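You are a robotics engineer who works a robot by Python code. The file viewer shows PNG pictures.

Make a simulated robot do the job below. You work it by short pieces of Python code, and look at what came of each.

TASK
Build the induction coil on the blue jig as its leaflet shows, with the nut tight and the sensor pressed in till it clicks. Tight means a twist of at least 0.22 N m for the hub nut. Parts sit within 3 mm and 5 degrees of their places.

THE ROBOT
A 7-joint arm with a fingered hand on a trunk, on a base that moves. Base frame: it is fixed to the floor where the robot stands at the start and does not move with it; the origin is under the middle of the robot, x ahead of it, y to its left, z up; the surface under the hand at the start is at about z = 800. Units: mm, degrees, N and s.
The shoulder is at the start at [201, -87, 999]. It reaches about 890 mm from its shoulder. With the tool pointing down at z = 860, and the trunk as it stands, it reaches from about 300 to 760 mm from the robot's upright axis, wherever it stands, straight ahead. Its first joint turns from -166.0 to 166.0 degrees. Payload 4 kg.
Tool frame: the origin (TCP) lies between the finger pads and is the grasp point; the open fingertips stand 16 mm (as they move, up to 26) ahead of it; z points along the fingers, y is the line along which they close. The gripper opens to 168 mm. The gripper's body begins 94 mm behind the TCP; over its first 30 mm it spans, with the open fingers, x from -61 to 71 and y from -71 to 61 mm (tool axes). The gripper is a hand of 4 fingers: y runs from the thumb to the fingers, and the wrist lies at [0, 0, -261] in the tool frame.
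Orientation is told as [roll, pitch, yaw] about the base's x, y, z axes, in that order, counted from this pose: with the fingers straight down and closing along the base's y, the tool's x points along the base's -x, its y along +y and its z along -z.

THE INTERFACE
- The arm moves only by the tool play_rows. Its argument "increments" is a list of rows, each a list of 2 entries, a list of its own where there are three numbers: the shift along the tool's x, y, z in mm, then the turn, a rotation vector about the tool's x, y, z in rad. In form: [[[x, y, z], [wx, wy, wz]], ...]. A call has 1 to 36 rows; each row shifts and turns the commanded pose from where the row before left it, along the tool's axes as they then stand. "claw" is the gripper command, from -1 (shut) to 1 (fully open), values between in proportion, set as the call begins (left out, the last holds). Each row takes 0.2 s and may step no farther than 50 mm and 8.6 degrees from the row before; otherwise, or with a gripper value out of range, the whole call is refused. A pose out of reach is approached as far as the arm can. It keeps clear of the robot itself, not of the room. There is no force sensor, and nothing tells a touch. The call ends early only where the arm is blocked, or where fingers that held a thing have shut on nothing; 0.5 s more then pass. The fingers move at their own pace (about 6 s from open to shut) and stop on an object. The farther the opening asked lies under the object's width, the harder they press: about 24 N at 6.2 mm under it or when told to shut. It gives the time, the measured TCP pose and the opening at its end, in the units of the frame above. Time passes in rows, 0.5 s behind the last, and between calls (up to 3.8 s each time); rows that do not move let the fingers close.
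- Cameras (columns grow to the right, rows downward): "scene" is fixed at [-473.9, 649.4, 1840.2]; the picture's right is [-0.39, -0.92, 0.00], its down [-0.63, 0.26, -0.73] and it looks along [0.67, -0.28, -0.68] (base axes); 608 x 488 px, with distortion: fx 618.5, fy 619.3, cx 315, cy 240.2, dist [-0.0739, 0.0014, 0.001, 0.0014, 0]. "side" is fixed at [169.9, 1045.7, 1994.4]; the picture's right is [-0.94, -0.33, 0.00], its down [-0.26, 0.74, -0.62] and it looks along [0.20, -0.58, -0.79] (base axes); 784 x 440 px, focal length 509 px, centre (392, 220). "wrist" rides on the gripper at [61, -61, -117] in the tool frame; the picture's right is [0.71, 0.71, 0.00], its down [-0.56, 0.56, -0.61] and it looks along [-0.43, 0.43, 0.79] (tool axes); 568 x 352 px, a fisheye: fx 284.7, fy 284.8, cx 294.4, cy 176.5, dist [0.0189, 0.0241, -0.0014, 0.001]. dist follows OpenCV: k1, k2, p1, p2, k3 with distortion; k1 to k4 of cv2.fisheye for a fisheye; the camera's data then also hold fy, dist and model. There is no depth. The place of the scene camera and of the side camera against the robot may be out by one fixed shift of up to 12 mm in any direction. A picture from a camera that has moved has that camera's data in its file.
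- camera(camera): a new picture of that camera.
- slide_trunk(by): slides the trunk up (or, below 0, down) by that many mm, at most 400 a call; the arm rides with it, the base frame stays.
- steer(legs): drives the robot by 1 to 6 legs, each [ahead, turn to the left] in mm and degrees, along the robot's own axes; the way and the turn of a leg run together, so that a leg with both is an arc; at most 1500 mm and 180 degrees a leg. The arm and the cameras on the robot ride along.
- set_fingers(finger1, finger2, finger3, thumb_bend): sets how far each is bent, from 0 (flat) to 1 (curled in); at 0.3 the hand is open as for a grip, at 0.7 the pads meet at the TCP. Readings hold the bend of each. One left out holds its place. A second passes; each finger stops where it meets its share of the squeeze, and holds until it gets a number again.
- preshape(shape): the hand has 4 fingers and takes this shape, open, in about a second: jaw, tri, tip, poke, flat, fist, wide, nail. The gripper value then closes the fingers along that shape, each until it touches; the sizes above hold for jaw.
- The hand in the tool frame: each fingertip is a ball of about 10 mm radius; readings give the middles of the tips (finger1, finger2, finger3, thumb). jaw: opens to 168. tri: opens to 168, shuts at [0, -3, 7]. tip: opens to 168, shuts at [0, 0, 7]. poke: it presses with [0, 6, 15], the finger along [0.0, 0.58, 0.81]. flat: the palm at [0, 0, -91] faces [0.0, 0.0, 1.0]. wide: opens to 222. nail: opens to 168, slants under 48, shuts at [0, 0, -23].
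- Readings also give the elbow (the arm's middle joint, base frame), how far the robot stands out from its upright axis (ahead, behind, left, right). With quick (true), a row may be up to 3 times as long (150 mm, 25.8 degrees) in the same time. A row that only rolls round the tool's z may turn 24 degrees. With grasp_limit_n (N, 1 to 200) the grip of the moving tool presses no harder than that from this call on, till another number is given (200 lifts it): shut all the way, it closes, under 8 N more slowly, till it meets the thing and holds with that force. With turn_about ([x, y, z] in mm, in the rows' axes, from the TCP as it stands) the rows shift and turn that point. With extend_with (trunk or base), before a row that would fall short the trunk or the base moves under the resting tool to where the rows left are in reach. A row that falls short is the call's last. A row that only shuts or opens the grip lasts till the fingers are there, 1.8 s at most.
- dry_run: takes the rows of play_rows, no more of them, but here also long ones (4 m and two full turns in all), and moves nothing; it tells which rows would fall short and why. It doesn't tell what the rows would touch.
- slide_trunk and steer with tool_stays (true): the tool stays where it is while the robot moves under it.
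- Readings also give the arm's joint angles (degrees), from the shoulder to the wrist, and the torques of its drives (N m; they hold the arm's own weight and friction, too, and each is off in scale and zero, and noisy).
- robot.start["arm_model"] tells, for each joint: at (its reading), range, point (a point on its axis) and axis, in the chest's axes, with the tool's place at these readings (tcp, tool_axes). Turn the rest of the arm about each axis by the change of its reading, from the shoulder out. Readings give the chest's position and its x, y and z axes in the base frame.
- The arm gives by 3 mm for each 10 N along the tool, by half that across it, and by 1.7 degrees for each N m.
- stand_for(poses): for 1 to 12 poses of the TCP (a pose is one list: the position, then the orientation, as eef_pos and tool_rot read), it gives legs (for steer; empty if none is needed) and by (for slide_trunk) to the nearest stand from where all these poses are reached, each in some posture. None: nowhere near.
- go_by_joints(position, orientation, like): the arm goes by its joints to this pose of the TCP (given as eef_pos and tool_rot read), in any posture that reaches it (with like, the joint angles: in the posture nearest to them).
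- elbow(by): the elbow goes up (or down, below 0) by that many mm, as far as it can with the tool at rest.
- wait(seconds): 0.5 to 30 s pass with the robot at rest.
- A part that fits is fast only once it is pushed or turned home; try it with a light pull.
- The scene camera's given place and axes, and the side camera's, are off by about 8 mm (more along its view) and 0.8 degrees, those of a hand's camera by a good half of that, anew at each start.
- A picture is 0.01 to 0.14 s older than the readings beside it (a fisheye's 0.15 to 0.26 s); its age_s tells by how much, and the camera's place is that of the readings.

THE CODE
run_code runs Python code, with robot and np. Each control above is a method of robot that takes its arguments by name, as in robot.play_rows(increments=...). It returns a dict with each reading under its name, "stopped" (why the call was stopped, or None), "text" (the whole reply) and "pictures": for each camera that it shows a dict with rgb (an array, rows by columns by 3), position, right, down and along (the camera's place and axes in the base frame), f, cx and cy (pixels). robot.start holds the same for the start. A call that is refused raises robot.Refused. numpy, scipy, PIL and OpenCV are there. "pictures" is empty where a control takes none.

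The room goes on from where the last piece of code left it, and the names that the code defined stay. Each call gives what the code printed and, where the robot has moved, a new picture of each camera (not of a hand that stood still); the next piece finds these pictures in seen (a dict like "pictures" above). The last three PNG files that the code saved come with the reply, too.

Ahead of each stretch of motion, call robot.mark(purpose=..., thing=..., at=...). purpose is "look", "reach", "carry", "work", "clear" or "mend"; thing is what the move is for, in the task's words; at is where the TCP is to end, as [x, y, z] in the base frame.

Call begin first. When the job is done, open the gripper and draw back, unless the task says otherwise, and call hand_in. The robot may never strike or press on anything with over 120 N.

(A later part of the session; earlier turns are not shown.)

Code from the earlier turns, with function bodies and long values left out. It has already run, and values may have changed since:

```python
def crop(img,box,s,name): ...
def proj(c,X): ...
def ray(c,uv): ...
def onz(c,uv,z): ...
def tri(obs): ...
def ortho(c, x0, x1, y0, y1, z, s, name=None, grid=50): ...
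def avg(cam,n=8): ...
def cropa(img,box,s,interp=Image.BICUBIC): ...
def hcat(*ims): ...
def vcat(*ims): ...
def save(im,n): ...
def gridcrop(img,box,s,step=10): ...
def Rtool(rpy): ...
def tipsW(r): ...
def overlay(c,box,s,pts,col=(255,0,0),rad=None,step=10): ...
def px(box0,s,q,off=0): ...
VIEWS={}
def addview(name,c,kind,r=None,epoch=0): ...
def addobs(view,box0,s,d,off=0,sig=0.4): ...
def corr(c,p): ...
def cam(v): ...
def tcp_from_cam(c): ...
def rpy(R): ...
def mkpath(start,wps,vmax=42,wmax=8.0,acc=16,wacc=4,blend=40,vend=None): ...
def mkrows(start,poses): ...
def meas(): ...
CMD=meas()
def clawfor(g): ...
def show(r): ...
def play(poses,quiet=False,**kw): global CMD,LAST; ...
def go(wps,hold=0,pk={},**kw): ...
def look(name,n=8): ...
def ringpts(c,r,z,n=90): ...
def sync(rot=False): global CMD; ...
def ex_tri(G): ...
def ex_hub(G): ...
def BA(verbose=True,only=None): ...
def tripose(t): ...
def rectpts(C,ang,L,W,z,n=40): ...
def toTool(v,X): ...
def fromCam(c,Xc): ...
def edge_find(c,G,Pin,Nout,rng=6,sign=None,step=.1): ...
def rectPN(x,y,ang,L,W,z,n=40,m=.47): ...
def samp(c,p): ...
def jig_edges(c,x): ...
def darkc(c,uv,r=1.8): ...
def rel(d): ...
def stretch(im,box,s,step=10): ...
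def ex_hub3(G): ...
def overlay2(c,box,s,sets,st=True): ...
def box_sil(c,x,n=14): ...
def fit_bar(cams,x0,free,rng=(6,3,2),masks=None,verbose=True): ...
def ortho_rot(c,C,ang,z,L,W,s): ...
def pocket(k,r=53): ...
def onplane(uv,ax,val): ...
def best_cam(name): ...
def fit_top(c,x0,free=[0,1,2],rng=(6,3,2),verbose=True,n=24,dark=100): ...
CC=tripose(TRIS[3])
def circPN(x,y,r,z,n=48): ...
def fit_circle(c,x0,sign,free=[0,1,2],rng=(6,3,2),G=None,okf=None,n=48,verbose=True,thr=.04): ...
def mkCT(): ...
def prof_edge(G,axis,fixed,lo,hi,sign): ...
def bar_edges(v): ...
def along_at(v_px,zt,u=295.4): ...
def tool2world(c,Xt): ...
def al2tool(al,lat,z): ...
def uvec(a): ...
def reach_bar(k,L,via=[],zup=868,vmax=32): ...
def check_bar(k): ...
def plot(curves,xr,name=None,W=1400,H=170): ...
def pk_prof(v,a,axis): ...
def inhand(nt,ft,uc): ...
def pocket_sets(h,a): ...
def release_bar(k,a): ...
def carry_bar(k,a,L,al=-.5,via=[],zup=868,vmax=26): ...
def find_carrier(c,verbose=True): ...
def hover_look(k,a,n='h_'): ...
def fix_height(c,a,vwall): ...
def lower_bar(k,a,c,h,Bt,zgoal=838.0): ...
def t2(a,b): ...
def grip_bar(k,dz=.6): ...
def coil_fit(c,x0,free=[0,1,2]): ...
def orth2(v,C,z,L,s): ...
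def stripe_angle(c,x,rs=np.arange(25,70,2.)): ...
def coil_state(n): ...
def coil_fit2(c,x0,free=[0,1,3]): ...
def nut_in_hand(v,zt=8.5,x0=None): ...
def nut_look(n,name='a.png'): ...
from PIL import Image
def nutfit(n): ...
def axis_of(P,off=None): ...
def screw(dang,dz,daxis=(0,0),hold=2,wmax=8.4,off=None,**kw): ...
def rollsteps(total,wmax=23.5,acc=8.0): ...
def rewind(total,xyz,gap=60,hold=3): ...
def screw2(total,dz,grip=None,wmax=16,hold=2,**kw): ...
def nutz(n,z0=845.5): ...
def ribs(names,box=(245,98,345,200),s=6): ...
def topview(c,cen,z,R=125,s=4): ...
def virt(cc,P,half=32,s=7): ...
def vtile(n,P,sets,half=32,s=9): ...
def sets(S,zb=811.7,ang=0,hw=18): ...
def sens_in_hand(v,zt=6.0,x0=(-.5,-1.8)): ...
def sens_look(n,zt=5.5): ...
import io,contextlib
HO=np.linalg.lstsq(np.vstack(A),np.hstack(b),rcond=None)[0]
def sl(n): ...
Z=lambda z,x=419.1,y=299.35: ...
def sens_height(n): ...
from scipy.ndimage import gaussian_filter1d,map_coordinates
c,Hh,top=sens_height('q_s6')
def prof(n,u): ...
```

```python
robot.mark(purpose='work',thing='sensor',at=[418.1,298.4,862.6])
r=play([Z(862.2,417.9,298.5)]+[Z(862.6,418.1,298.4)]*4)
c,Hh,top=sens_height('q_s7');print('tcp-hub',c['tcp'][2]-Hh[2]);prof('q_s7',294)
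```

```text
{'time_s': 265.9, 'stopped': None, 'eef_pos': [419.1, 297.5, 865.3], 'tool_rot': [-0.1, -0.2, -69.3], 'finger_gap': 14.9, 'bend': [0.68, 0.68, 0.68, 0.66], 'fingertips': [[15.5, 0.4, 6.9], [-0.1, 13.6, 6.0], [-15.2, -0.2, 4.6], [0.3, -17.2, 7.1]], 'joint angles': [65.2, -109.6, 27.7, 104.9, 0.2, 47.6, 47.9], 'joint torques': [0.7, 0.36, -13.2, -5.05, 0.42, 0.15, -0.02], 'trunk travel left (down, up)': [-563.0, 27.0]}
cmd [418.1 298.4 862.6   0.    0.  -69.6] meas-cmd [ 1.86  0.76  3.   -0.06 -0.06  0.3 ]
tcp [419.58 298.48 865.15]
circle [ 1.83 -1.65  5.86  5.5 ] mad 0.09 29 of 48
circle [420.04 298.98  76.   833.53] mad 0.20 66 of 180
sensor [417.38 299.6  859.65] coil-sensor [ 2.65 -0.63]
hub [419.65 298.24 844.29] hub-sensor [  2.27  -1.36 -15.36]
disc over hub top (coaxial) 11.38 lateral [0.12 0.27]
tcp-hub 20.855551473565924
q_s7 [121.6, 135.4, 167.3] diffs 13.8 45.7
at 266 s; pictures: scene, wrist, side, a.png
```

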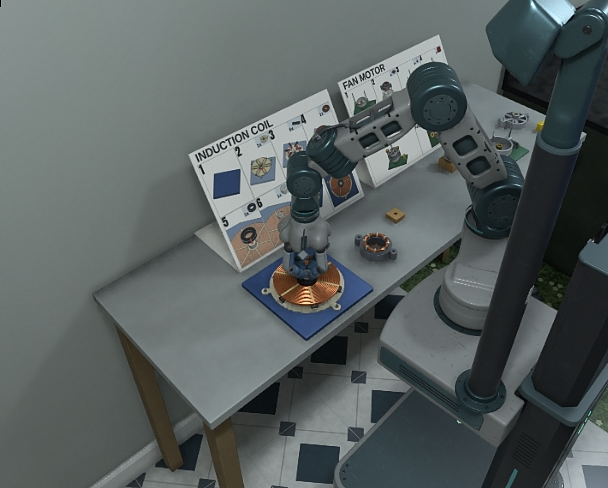

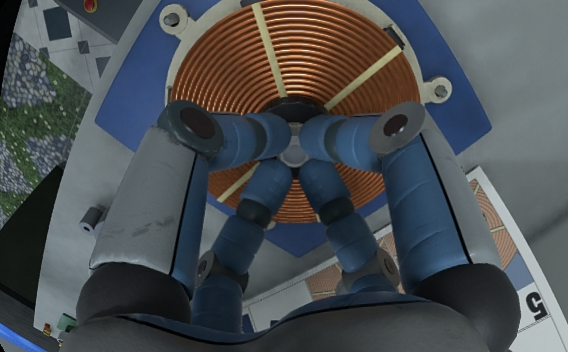

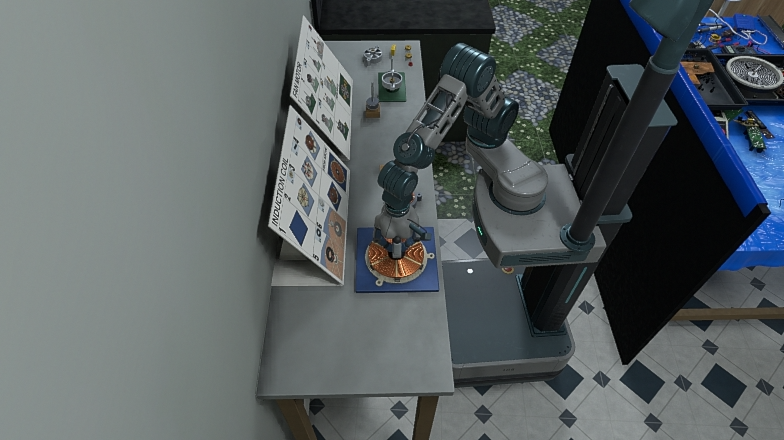

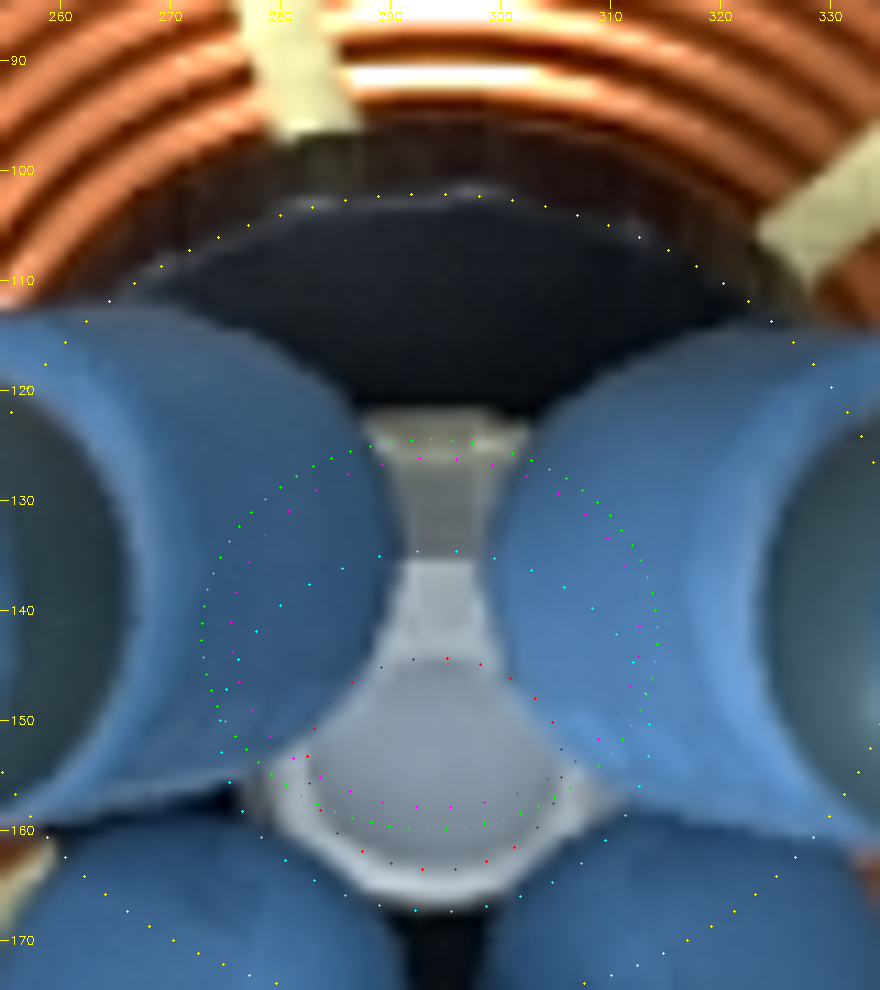

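```python
robot.mark(purpose='clear',thing='sensor',at=[418.1,298.4,862.6])
r=play([CMD.copy()]*4,claw=clawfor(60),grasp_limit_n=200)
c,Hh,top=sens_height('o_s3');print('tcp-hub',c['tcp'][2]-Hh[2]);prof('o_s3',294)
def seat(n):
    cc=best_cam(n)
    with contextlib.redirect_stdout(io.StringIO()):
        x=coil_fit2(cc,[*CC[:2],76,833],[0,1,3]);H1=x[[0,1,3]]+HO
        lk=uvec(-24.6)[:2]
        d=fit_circle(cc,[*H1[:2],6,H1[2]+11],1,free=[0,1,2],rng=(3,2,1.5))
        Gr=np.log(np.asarray(cc['rgb'],float)[...,0]+30)
        nf=fit_circle(cc,[*H1[:2],23.8,H1[2]-.6],1,free=[0,1],G=Gr,rng=(3,2,1.5),n=180,okf=lambda a,b,P,N:(N[:,:2]@lk>.3)&(b[:,0]>b[:,2]*1.3))
        hn=fit_circle(cc,[*H1[:2],12.5,H1[2]-.6],-1,free=[0,1],rng=(3,2,1.5),n=120,okf=lambda a,b,P,N:(N[:,:2]@lk<-.1)&(b[:,2]<b[:,0]*2))
    f=lambda m:11+((d[:2]-m[:2])@lk)/(86/(cc['position'][2]-d[3]))
    print(n,'disc over hub by coil %.2f, by nut far edge %.2f, by hub near edge %.2f'%(f(H1),f(nf),f(hn)))
for n in['o_s','o_s2','q_s4','o_s3']:seat(n)
ribs(['o_s','o_s2','o_s3'],box=(265,110,325,185),s=10).save('b.png')
```

```text
{'time_s': 267.7, 'stopped': None, 'eef_pos': [421.0, 297.9, 864.0], 'tool_rot': [-0.1, -0.2, -69.3], 'finger_gap': 60.0, 'bend': [0.56, 0.56, 0.56, 0.56], 'fingertips': [[39.5, -0.5, 6.2], [-0.2, 39.5, 6.7], [-39.0, 0.2, 5.9], [0.3, -40.0, 7.1]], 'joint angles': [65.2, -109.6, 27.7, 104.9, 0.2, 47.5, 47.8], 'joint torques': [0.02, -0.27, -13.81, -5.48, -0.02, 0.04, -0.04], 'trunk travel left (down, up)': [-563.0, 27.0]}
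cmd [418.1 298.4 862.6   0.    0.  -69.6] meas-cmd [ 2.03 -0.12  1.56 -0.01 -0.26  0.21]
tcp [420.61 298.24 863.78]
circle [ 2.27 -1.81  5.82  5.5 ] mad 0.10 48 of 48
circle [420.56 299.16  76.   832.85] mad 0.13 70 of 180
sensor [418.13 299.7  858.27] coil-sensor [ 2.43 -0.54]
hub [420.18 298.42 843.61] hub-sensor [  2.05  -1.28 -14.66]
disc over hub top (coaxial) 11.04 lateral [0.13 0.28]
tcp-hub 20.166514711722584
o_s3 [120.5, 134.2, 167.2] diffs 13.7 46.7
o_s disc over hub by coil 11.70, by nut far edge 12.14, by hub near edge 12.33
o_s2 disc over hub by coil 10.69, by nut far edge 11.82, by hub near edge 11.44
q_s4 disc over hub by coil 10.97, by nut far edge 11.73, by hub near edge 11.49
o_s3 disc over hub by coil 11.03, by nut far edge 11.45, by hub near edge 11.71
at 268 s; pictures: scene, wrist, side, a.png, b.png
```

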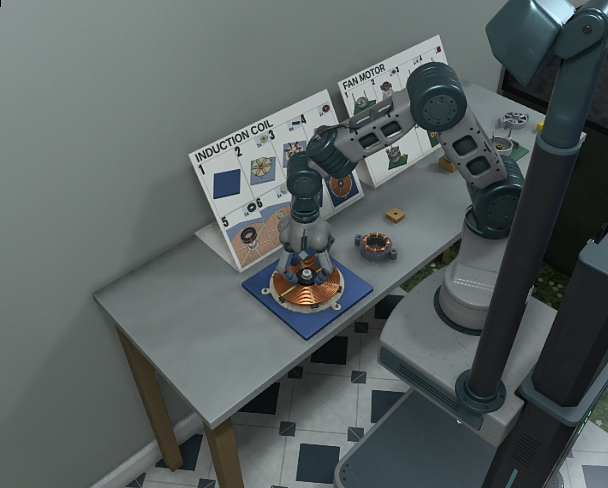

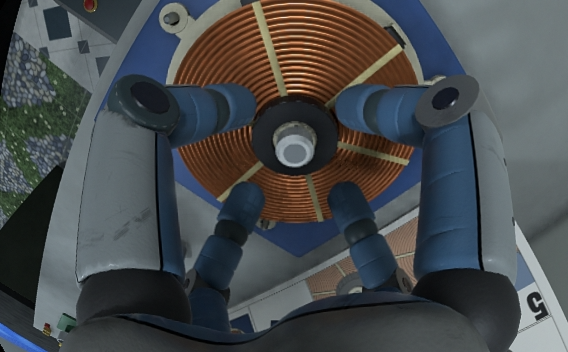

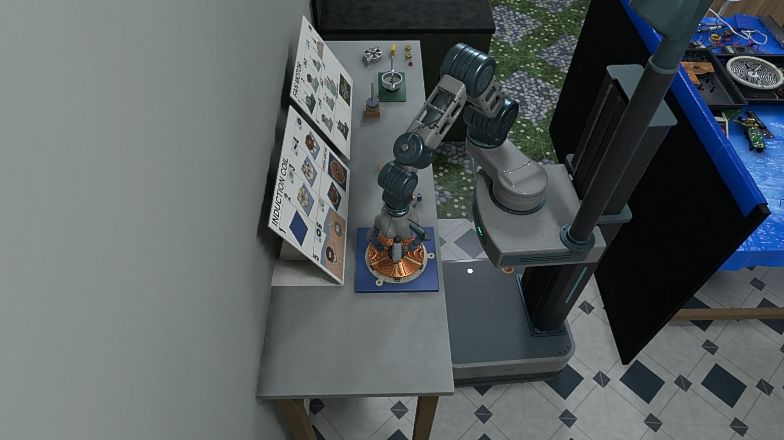

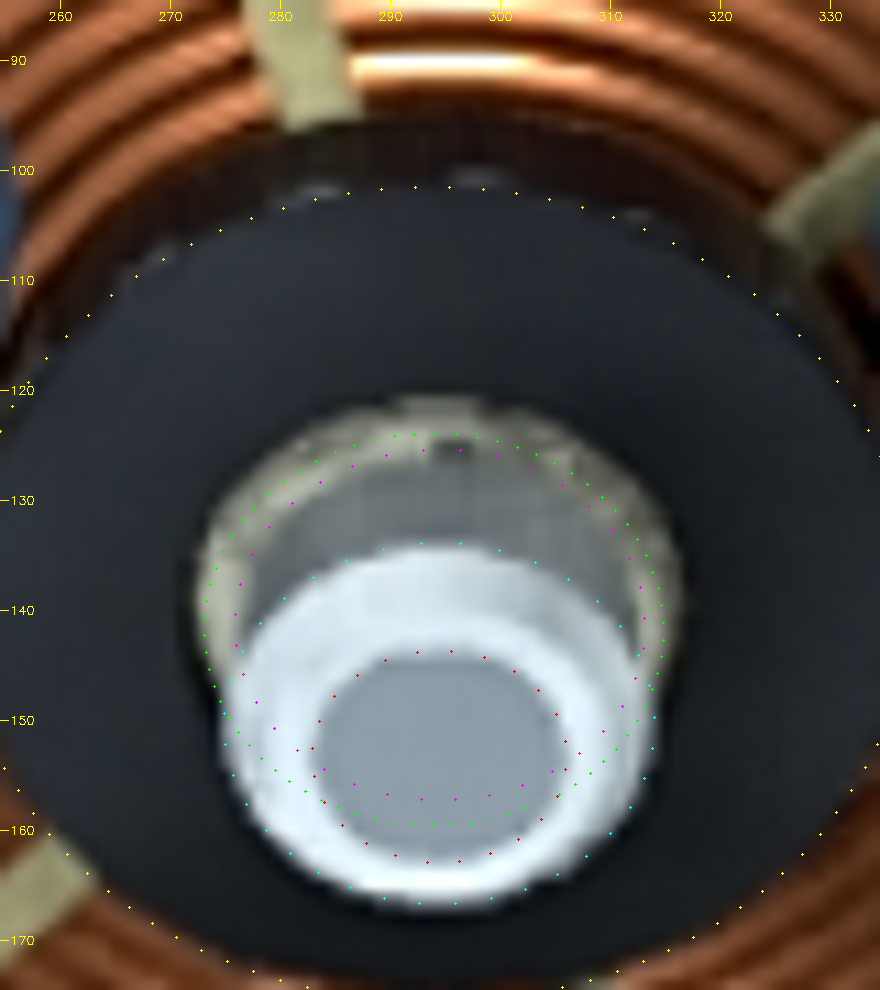

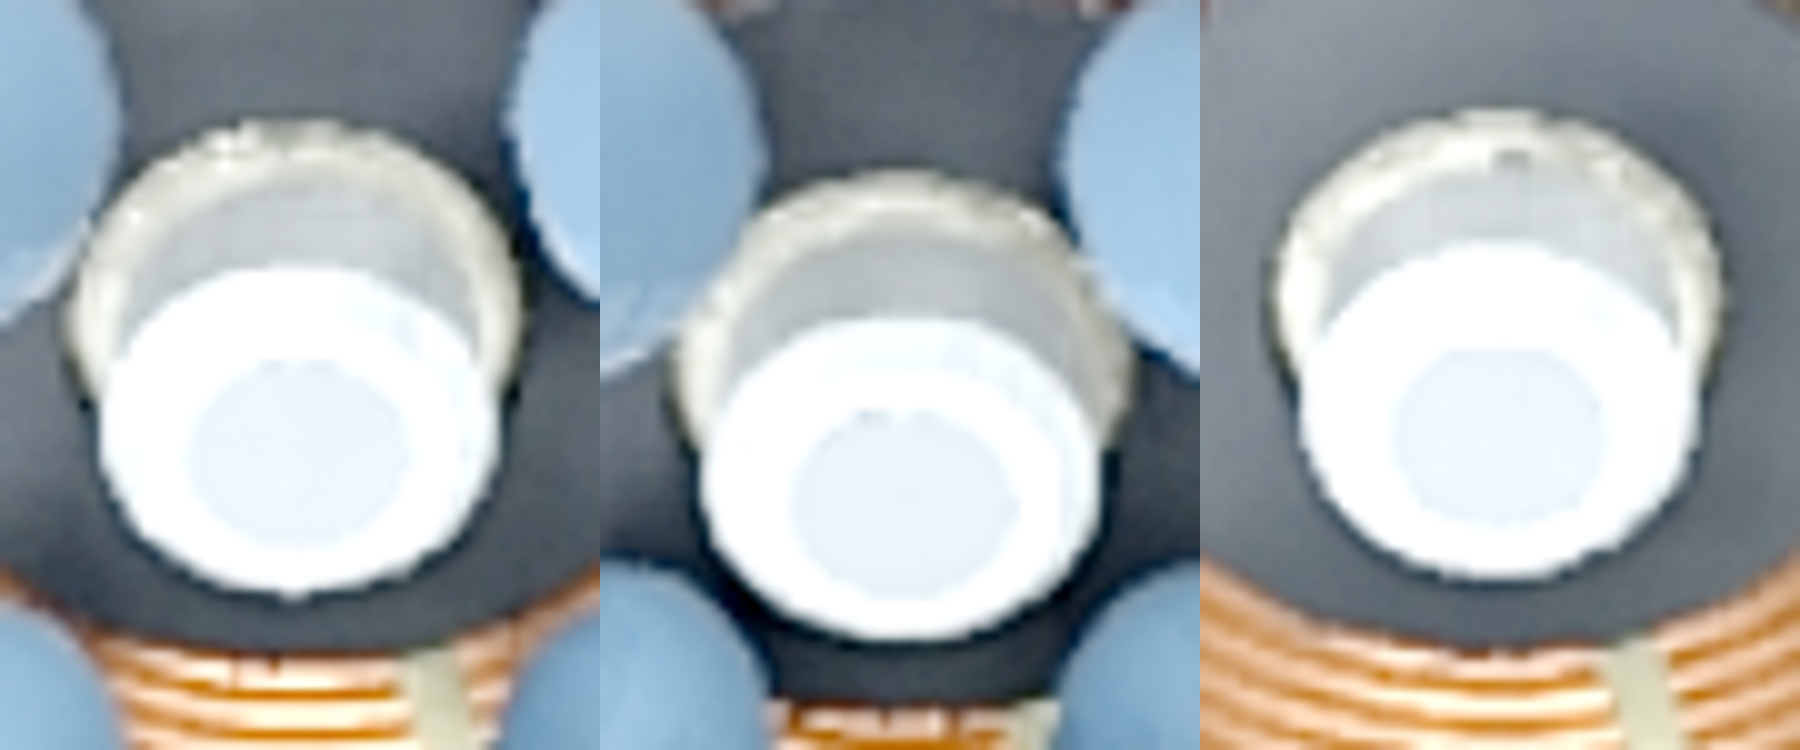

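```python
robot.mark(purpose='clear',thing='sensor',at=[418.1,298.4,990])
r=go([[418.1,298.4,990,0,0,-69.6]],hold=5,pk=dict(vmax=30,acc=8,vend=4),claw=clawfor(125))
look('fin',12);c=best_cam('fin')
Image.fromarray(np.clip(np.asarray(c['rgb']),0,255).astype(np.uint8)).resize((1420,880),Image.LANCZOS).save('a.png')
sc=avg('scene');sd=avg('side')
def crop(cc,box,s): return Image.fromarray(np.clip(np.asarray(cc['rgb']),0,255).astype(np.uint8)).crop(box).resize(((box[2]-box[0])*s,(box[3]-box[1])*s),Image.LANCZOS)
Image.fromarray(np.vstack([np.asarray(crop(VIEWS['scene']['c'],(180,80,560,350),3)),np.asarray(crop(sc,(180,80,560,350),3))])).save('b.png')
Image.fromarray(np.hstack([np.asarray(crop(VIEWS['side']['c'],(260,30,460,400),3)),np.asarray(crop(sd,(260,30,460,400),3))])).save('c.png')
```

```text
{'time_s': 270.6, 'stopped': None, 'eef_pos': [420.6, 296.9, 991.5], 'tool_rot': [0.2, -0.1, -69.3], 'finger_gap': 124.8, 'bend': [0.4, 0.4, 0.4, 0.4], 'fingertips': [[73.1, -0.6, 7.2], [0.7, 71.1, 7.2], [-72.5, 0.2, 7.0], [-0.1, -72.2, 7.3]], 'joint angles': [60.6, -105.7, 13.1, 98.4, 0.4, 68.3, 48.3], 'joint torques': [0.1, -0.38, -11.65, -6.31, -0.03, 0.0, -0.02], 'trunk travel left (down, up)': [-563.0, 27.0]}
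cmd [418.1 298.4 990.    0.    0.  -69.6] meas-cmd [1.47 0.08 1.57 0.15 0.08 0.17]
at 271 s; pictures: scene, wrist, side, a.png, b.png, c.png
```

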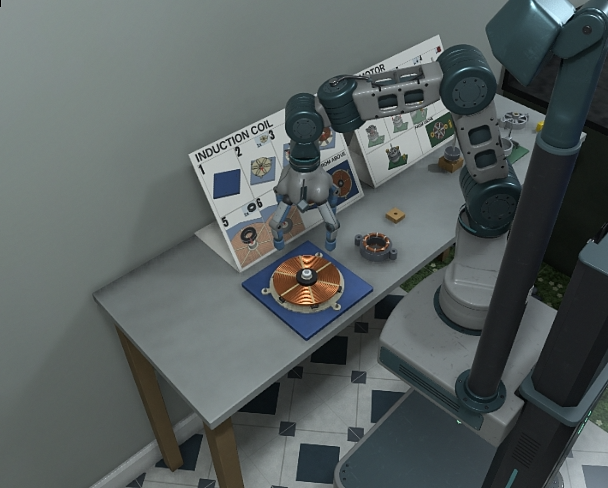

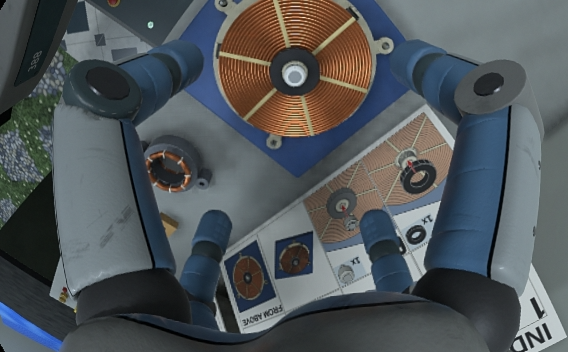

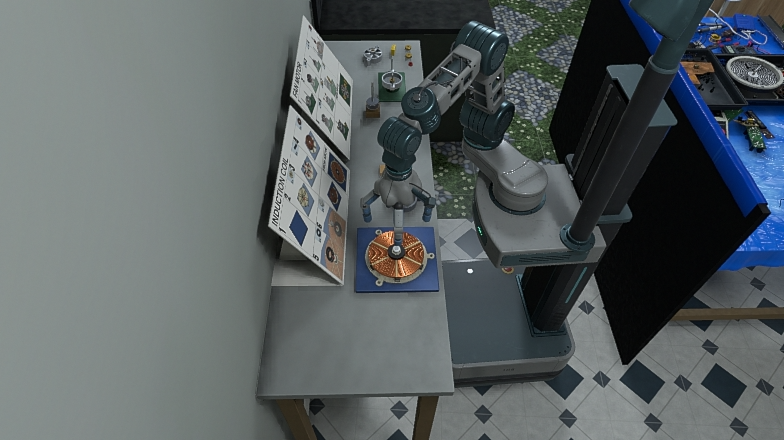

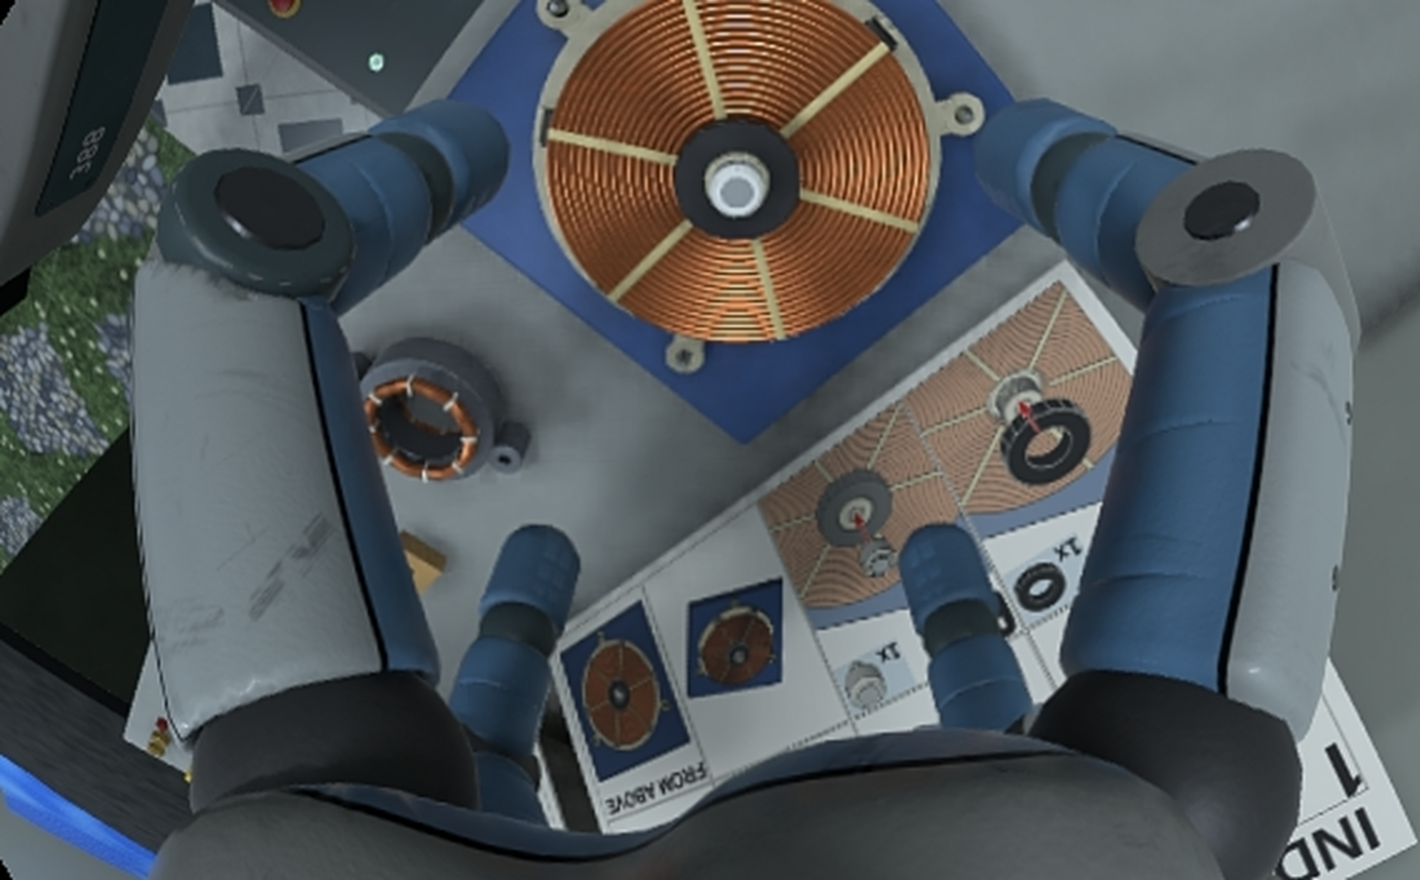

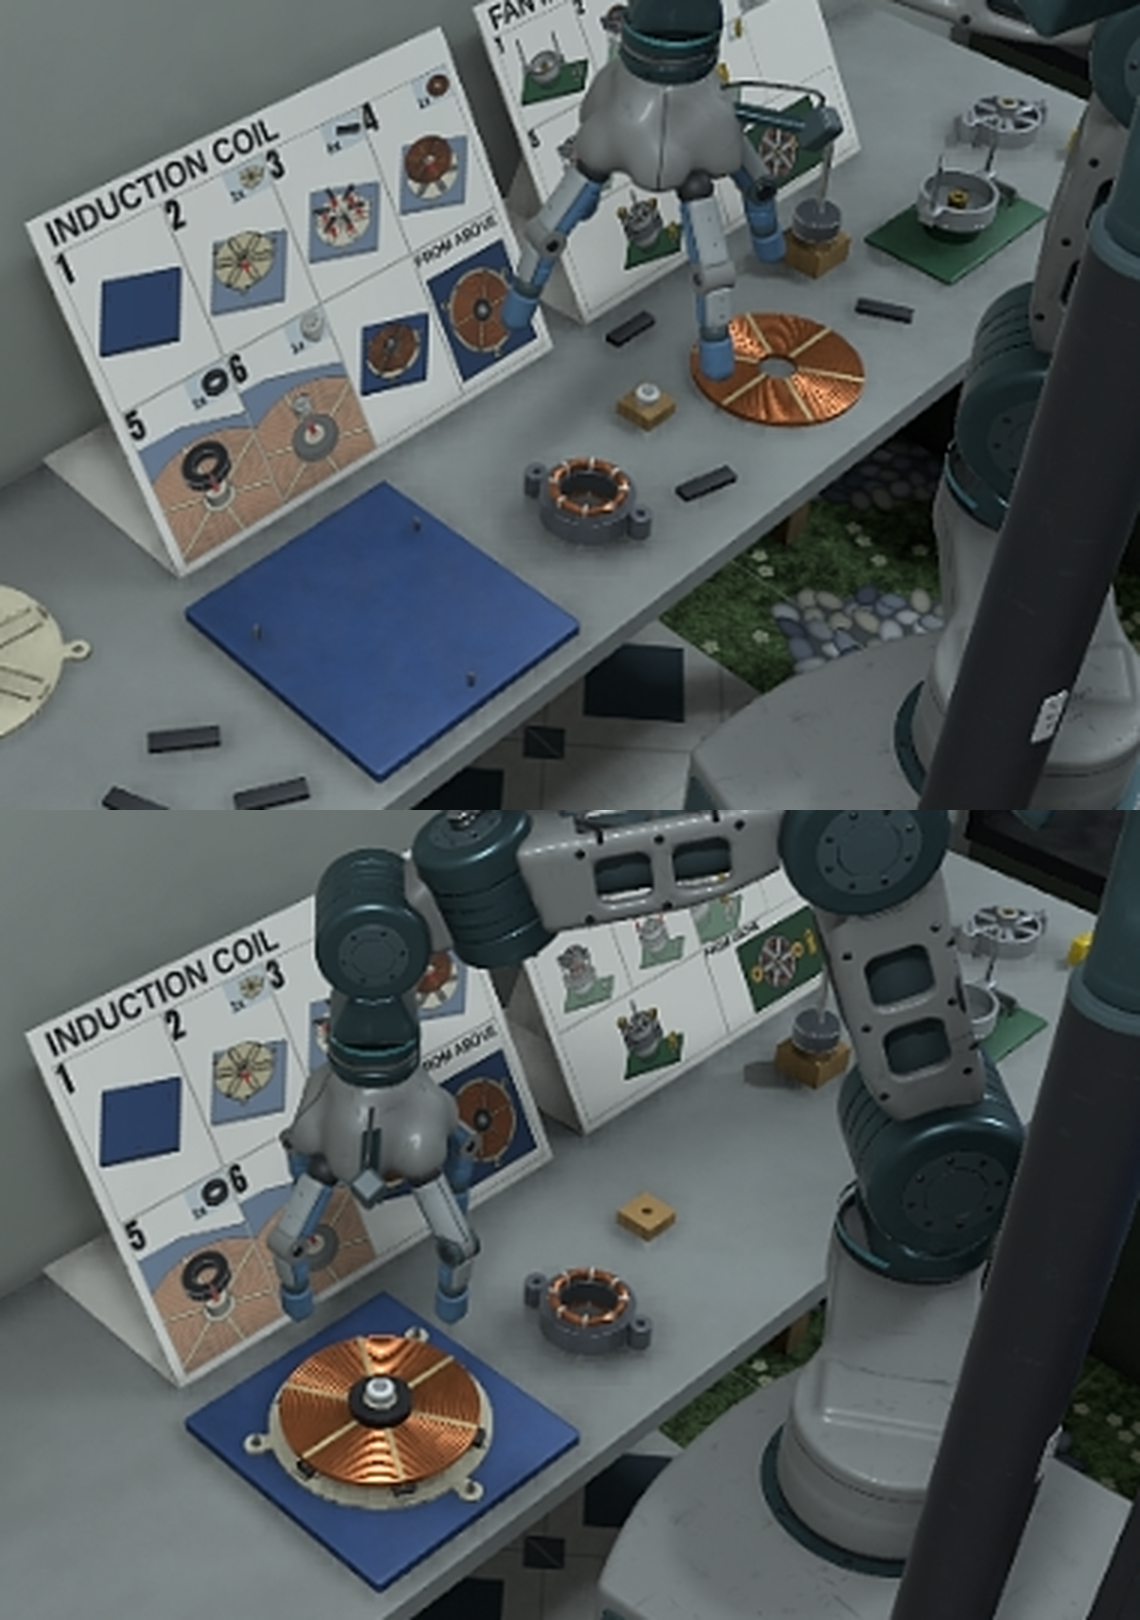

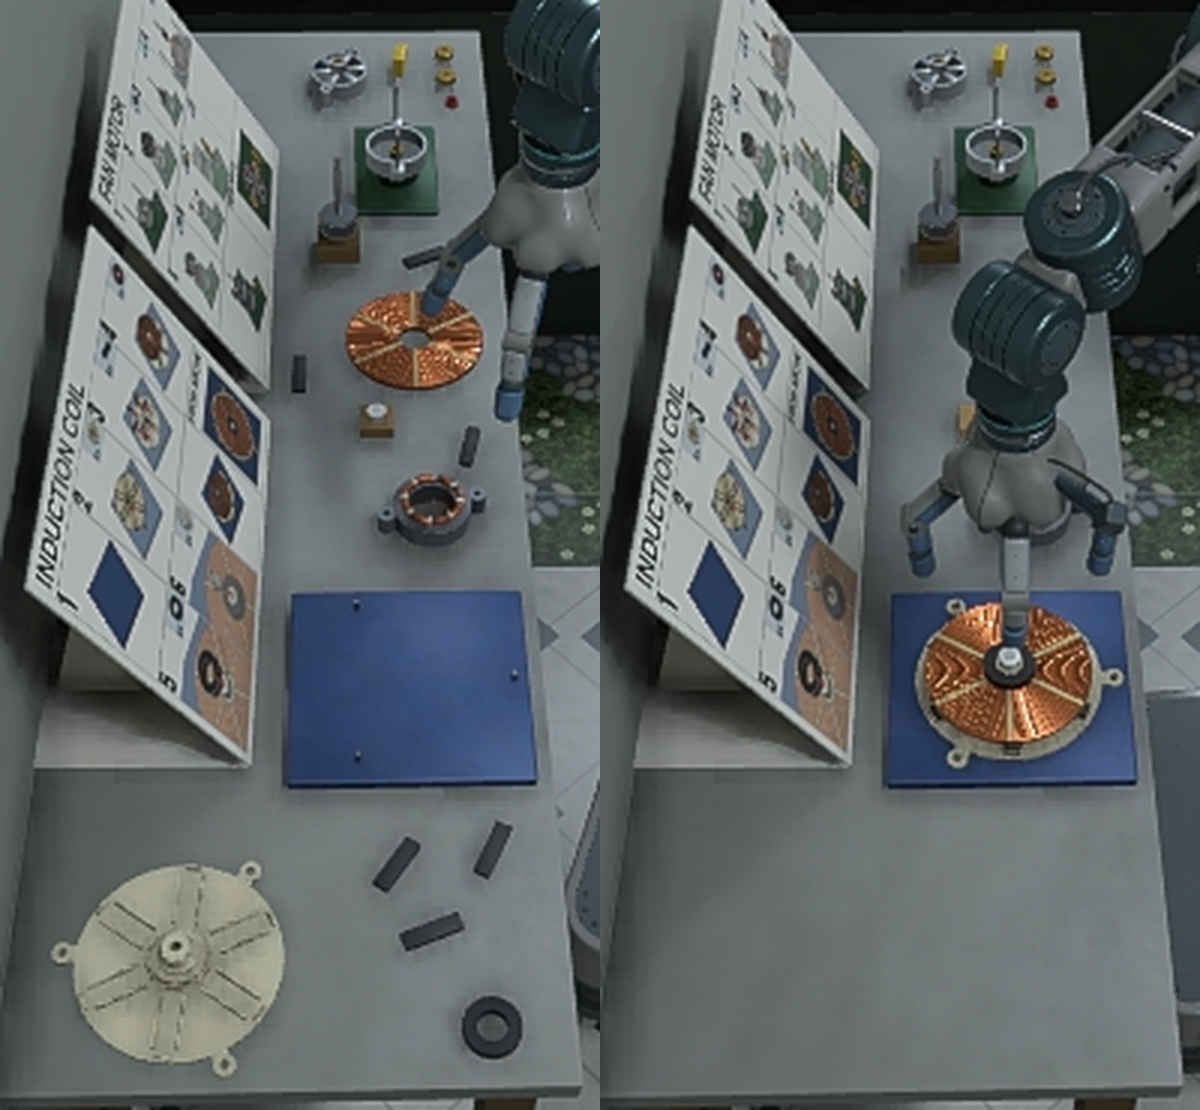

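```python
x=coil_fit2(c,[*CC[:2],76,833],[0,1,3]);print(stripe_angle(c,x,np.arange(30,66,2.)))
for n in['n_s11','h_s','o_s3']:
    cc=best_cam(n);x=coil_fit2(cc,[*CC[:2],76,833],[0,1,3]);print(n,stripe_angle(cc,x,np.arange(45,70,2.)))
```

```text
circle [421.33 298.99  76.   831.68] mad 0.19 106 of 180
[-0.44 -0.02 -0.43 -1.18 -1.61 -1.36]
circle [419.23 299.1   76.   832.35] mad 0.15 51 of 180
n_s11 [-5.42 -2.82 -1.47 -1.16 -5.14 -4.9 ]
circle [419.59 298.64  76.   833.5 ] mad 0.23 62 of 180
h_s [-6.46 -1.15 -1.17  3.22  4.25  1.53]
circle [420.56 299.16  76.   832.85] mad 0.13 70 of 180
o_s3 [-0.81 -0.76 -0.58 -1.45  4.3   0.74]
at 271 s; pictures: none, as the robot has not moved
```

Request:
hand_in()

```text
Handed in.
```

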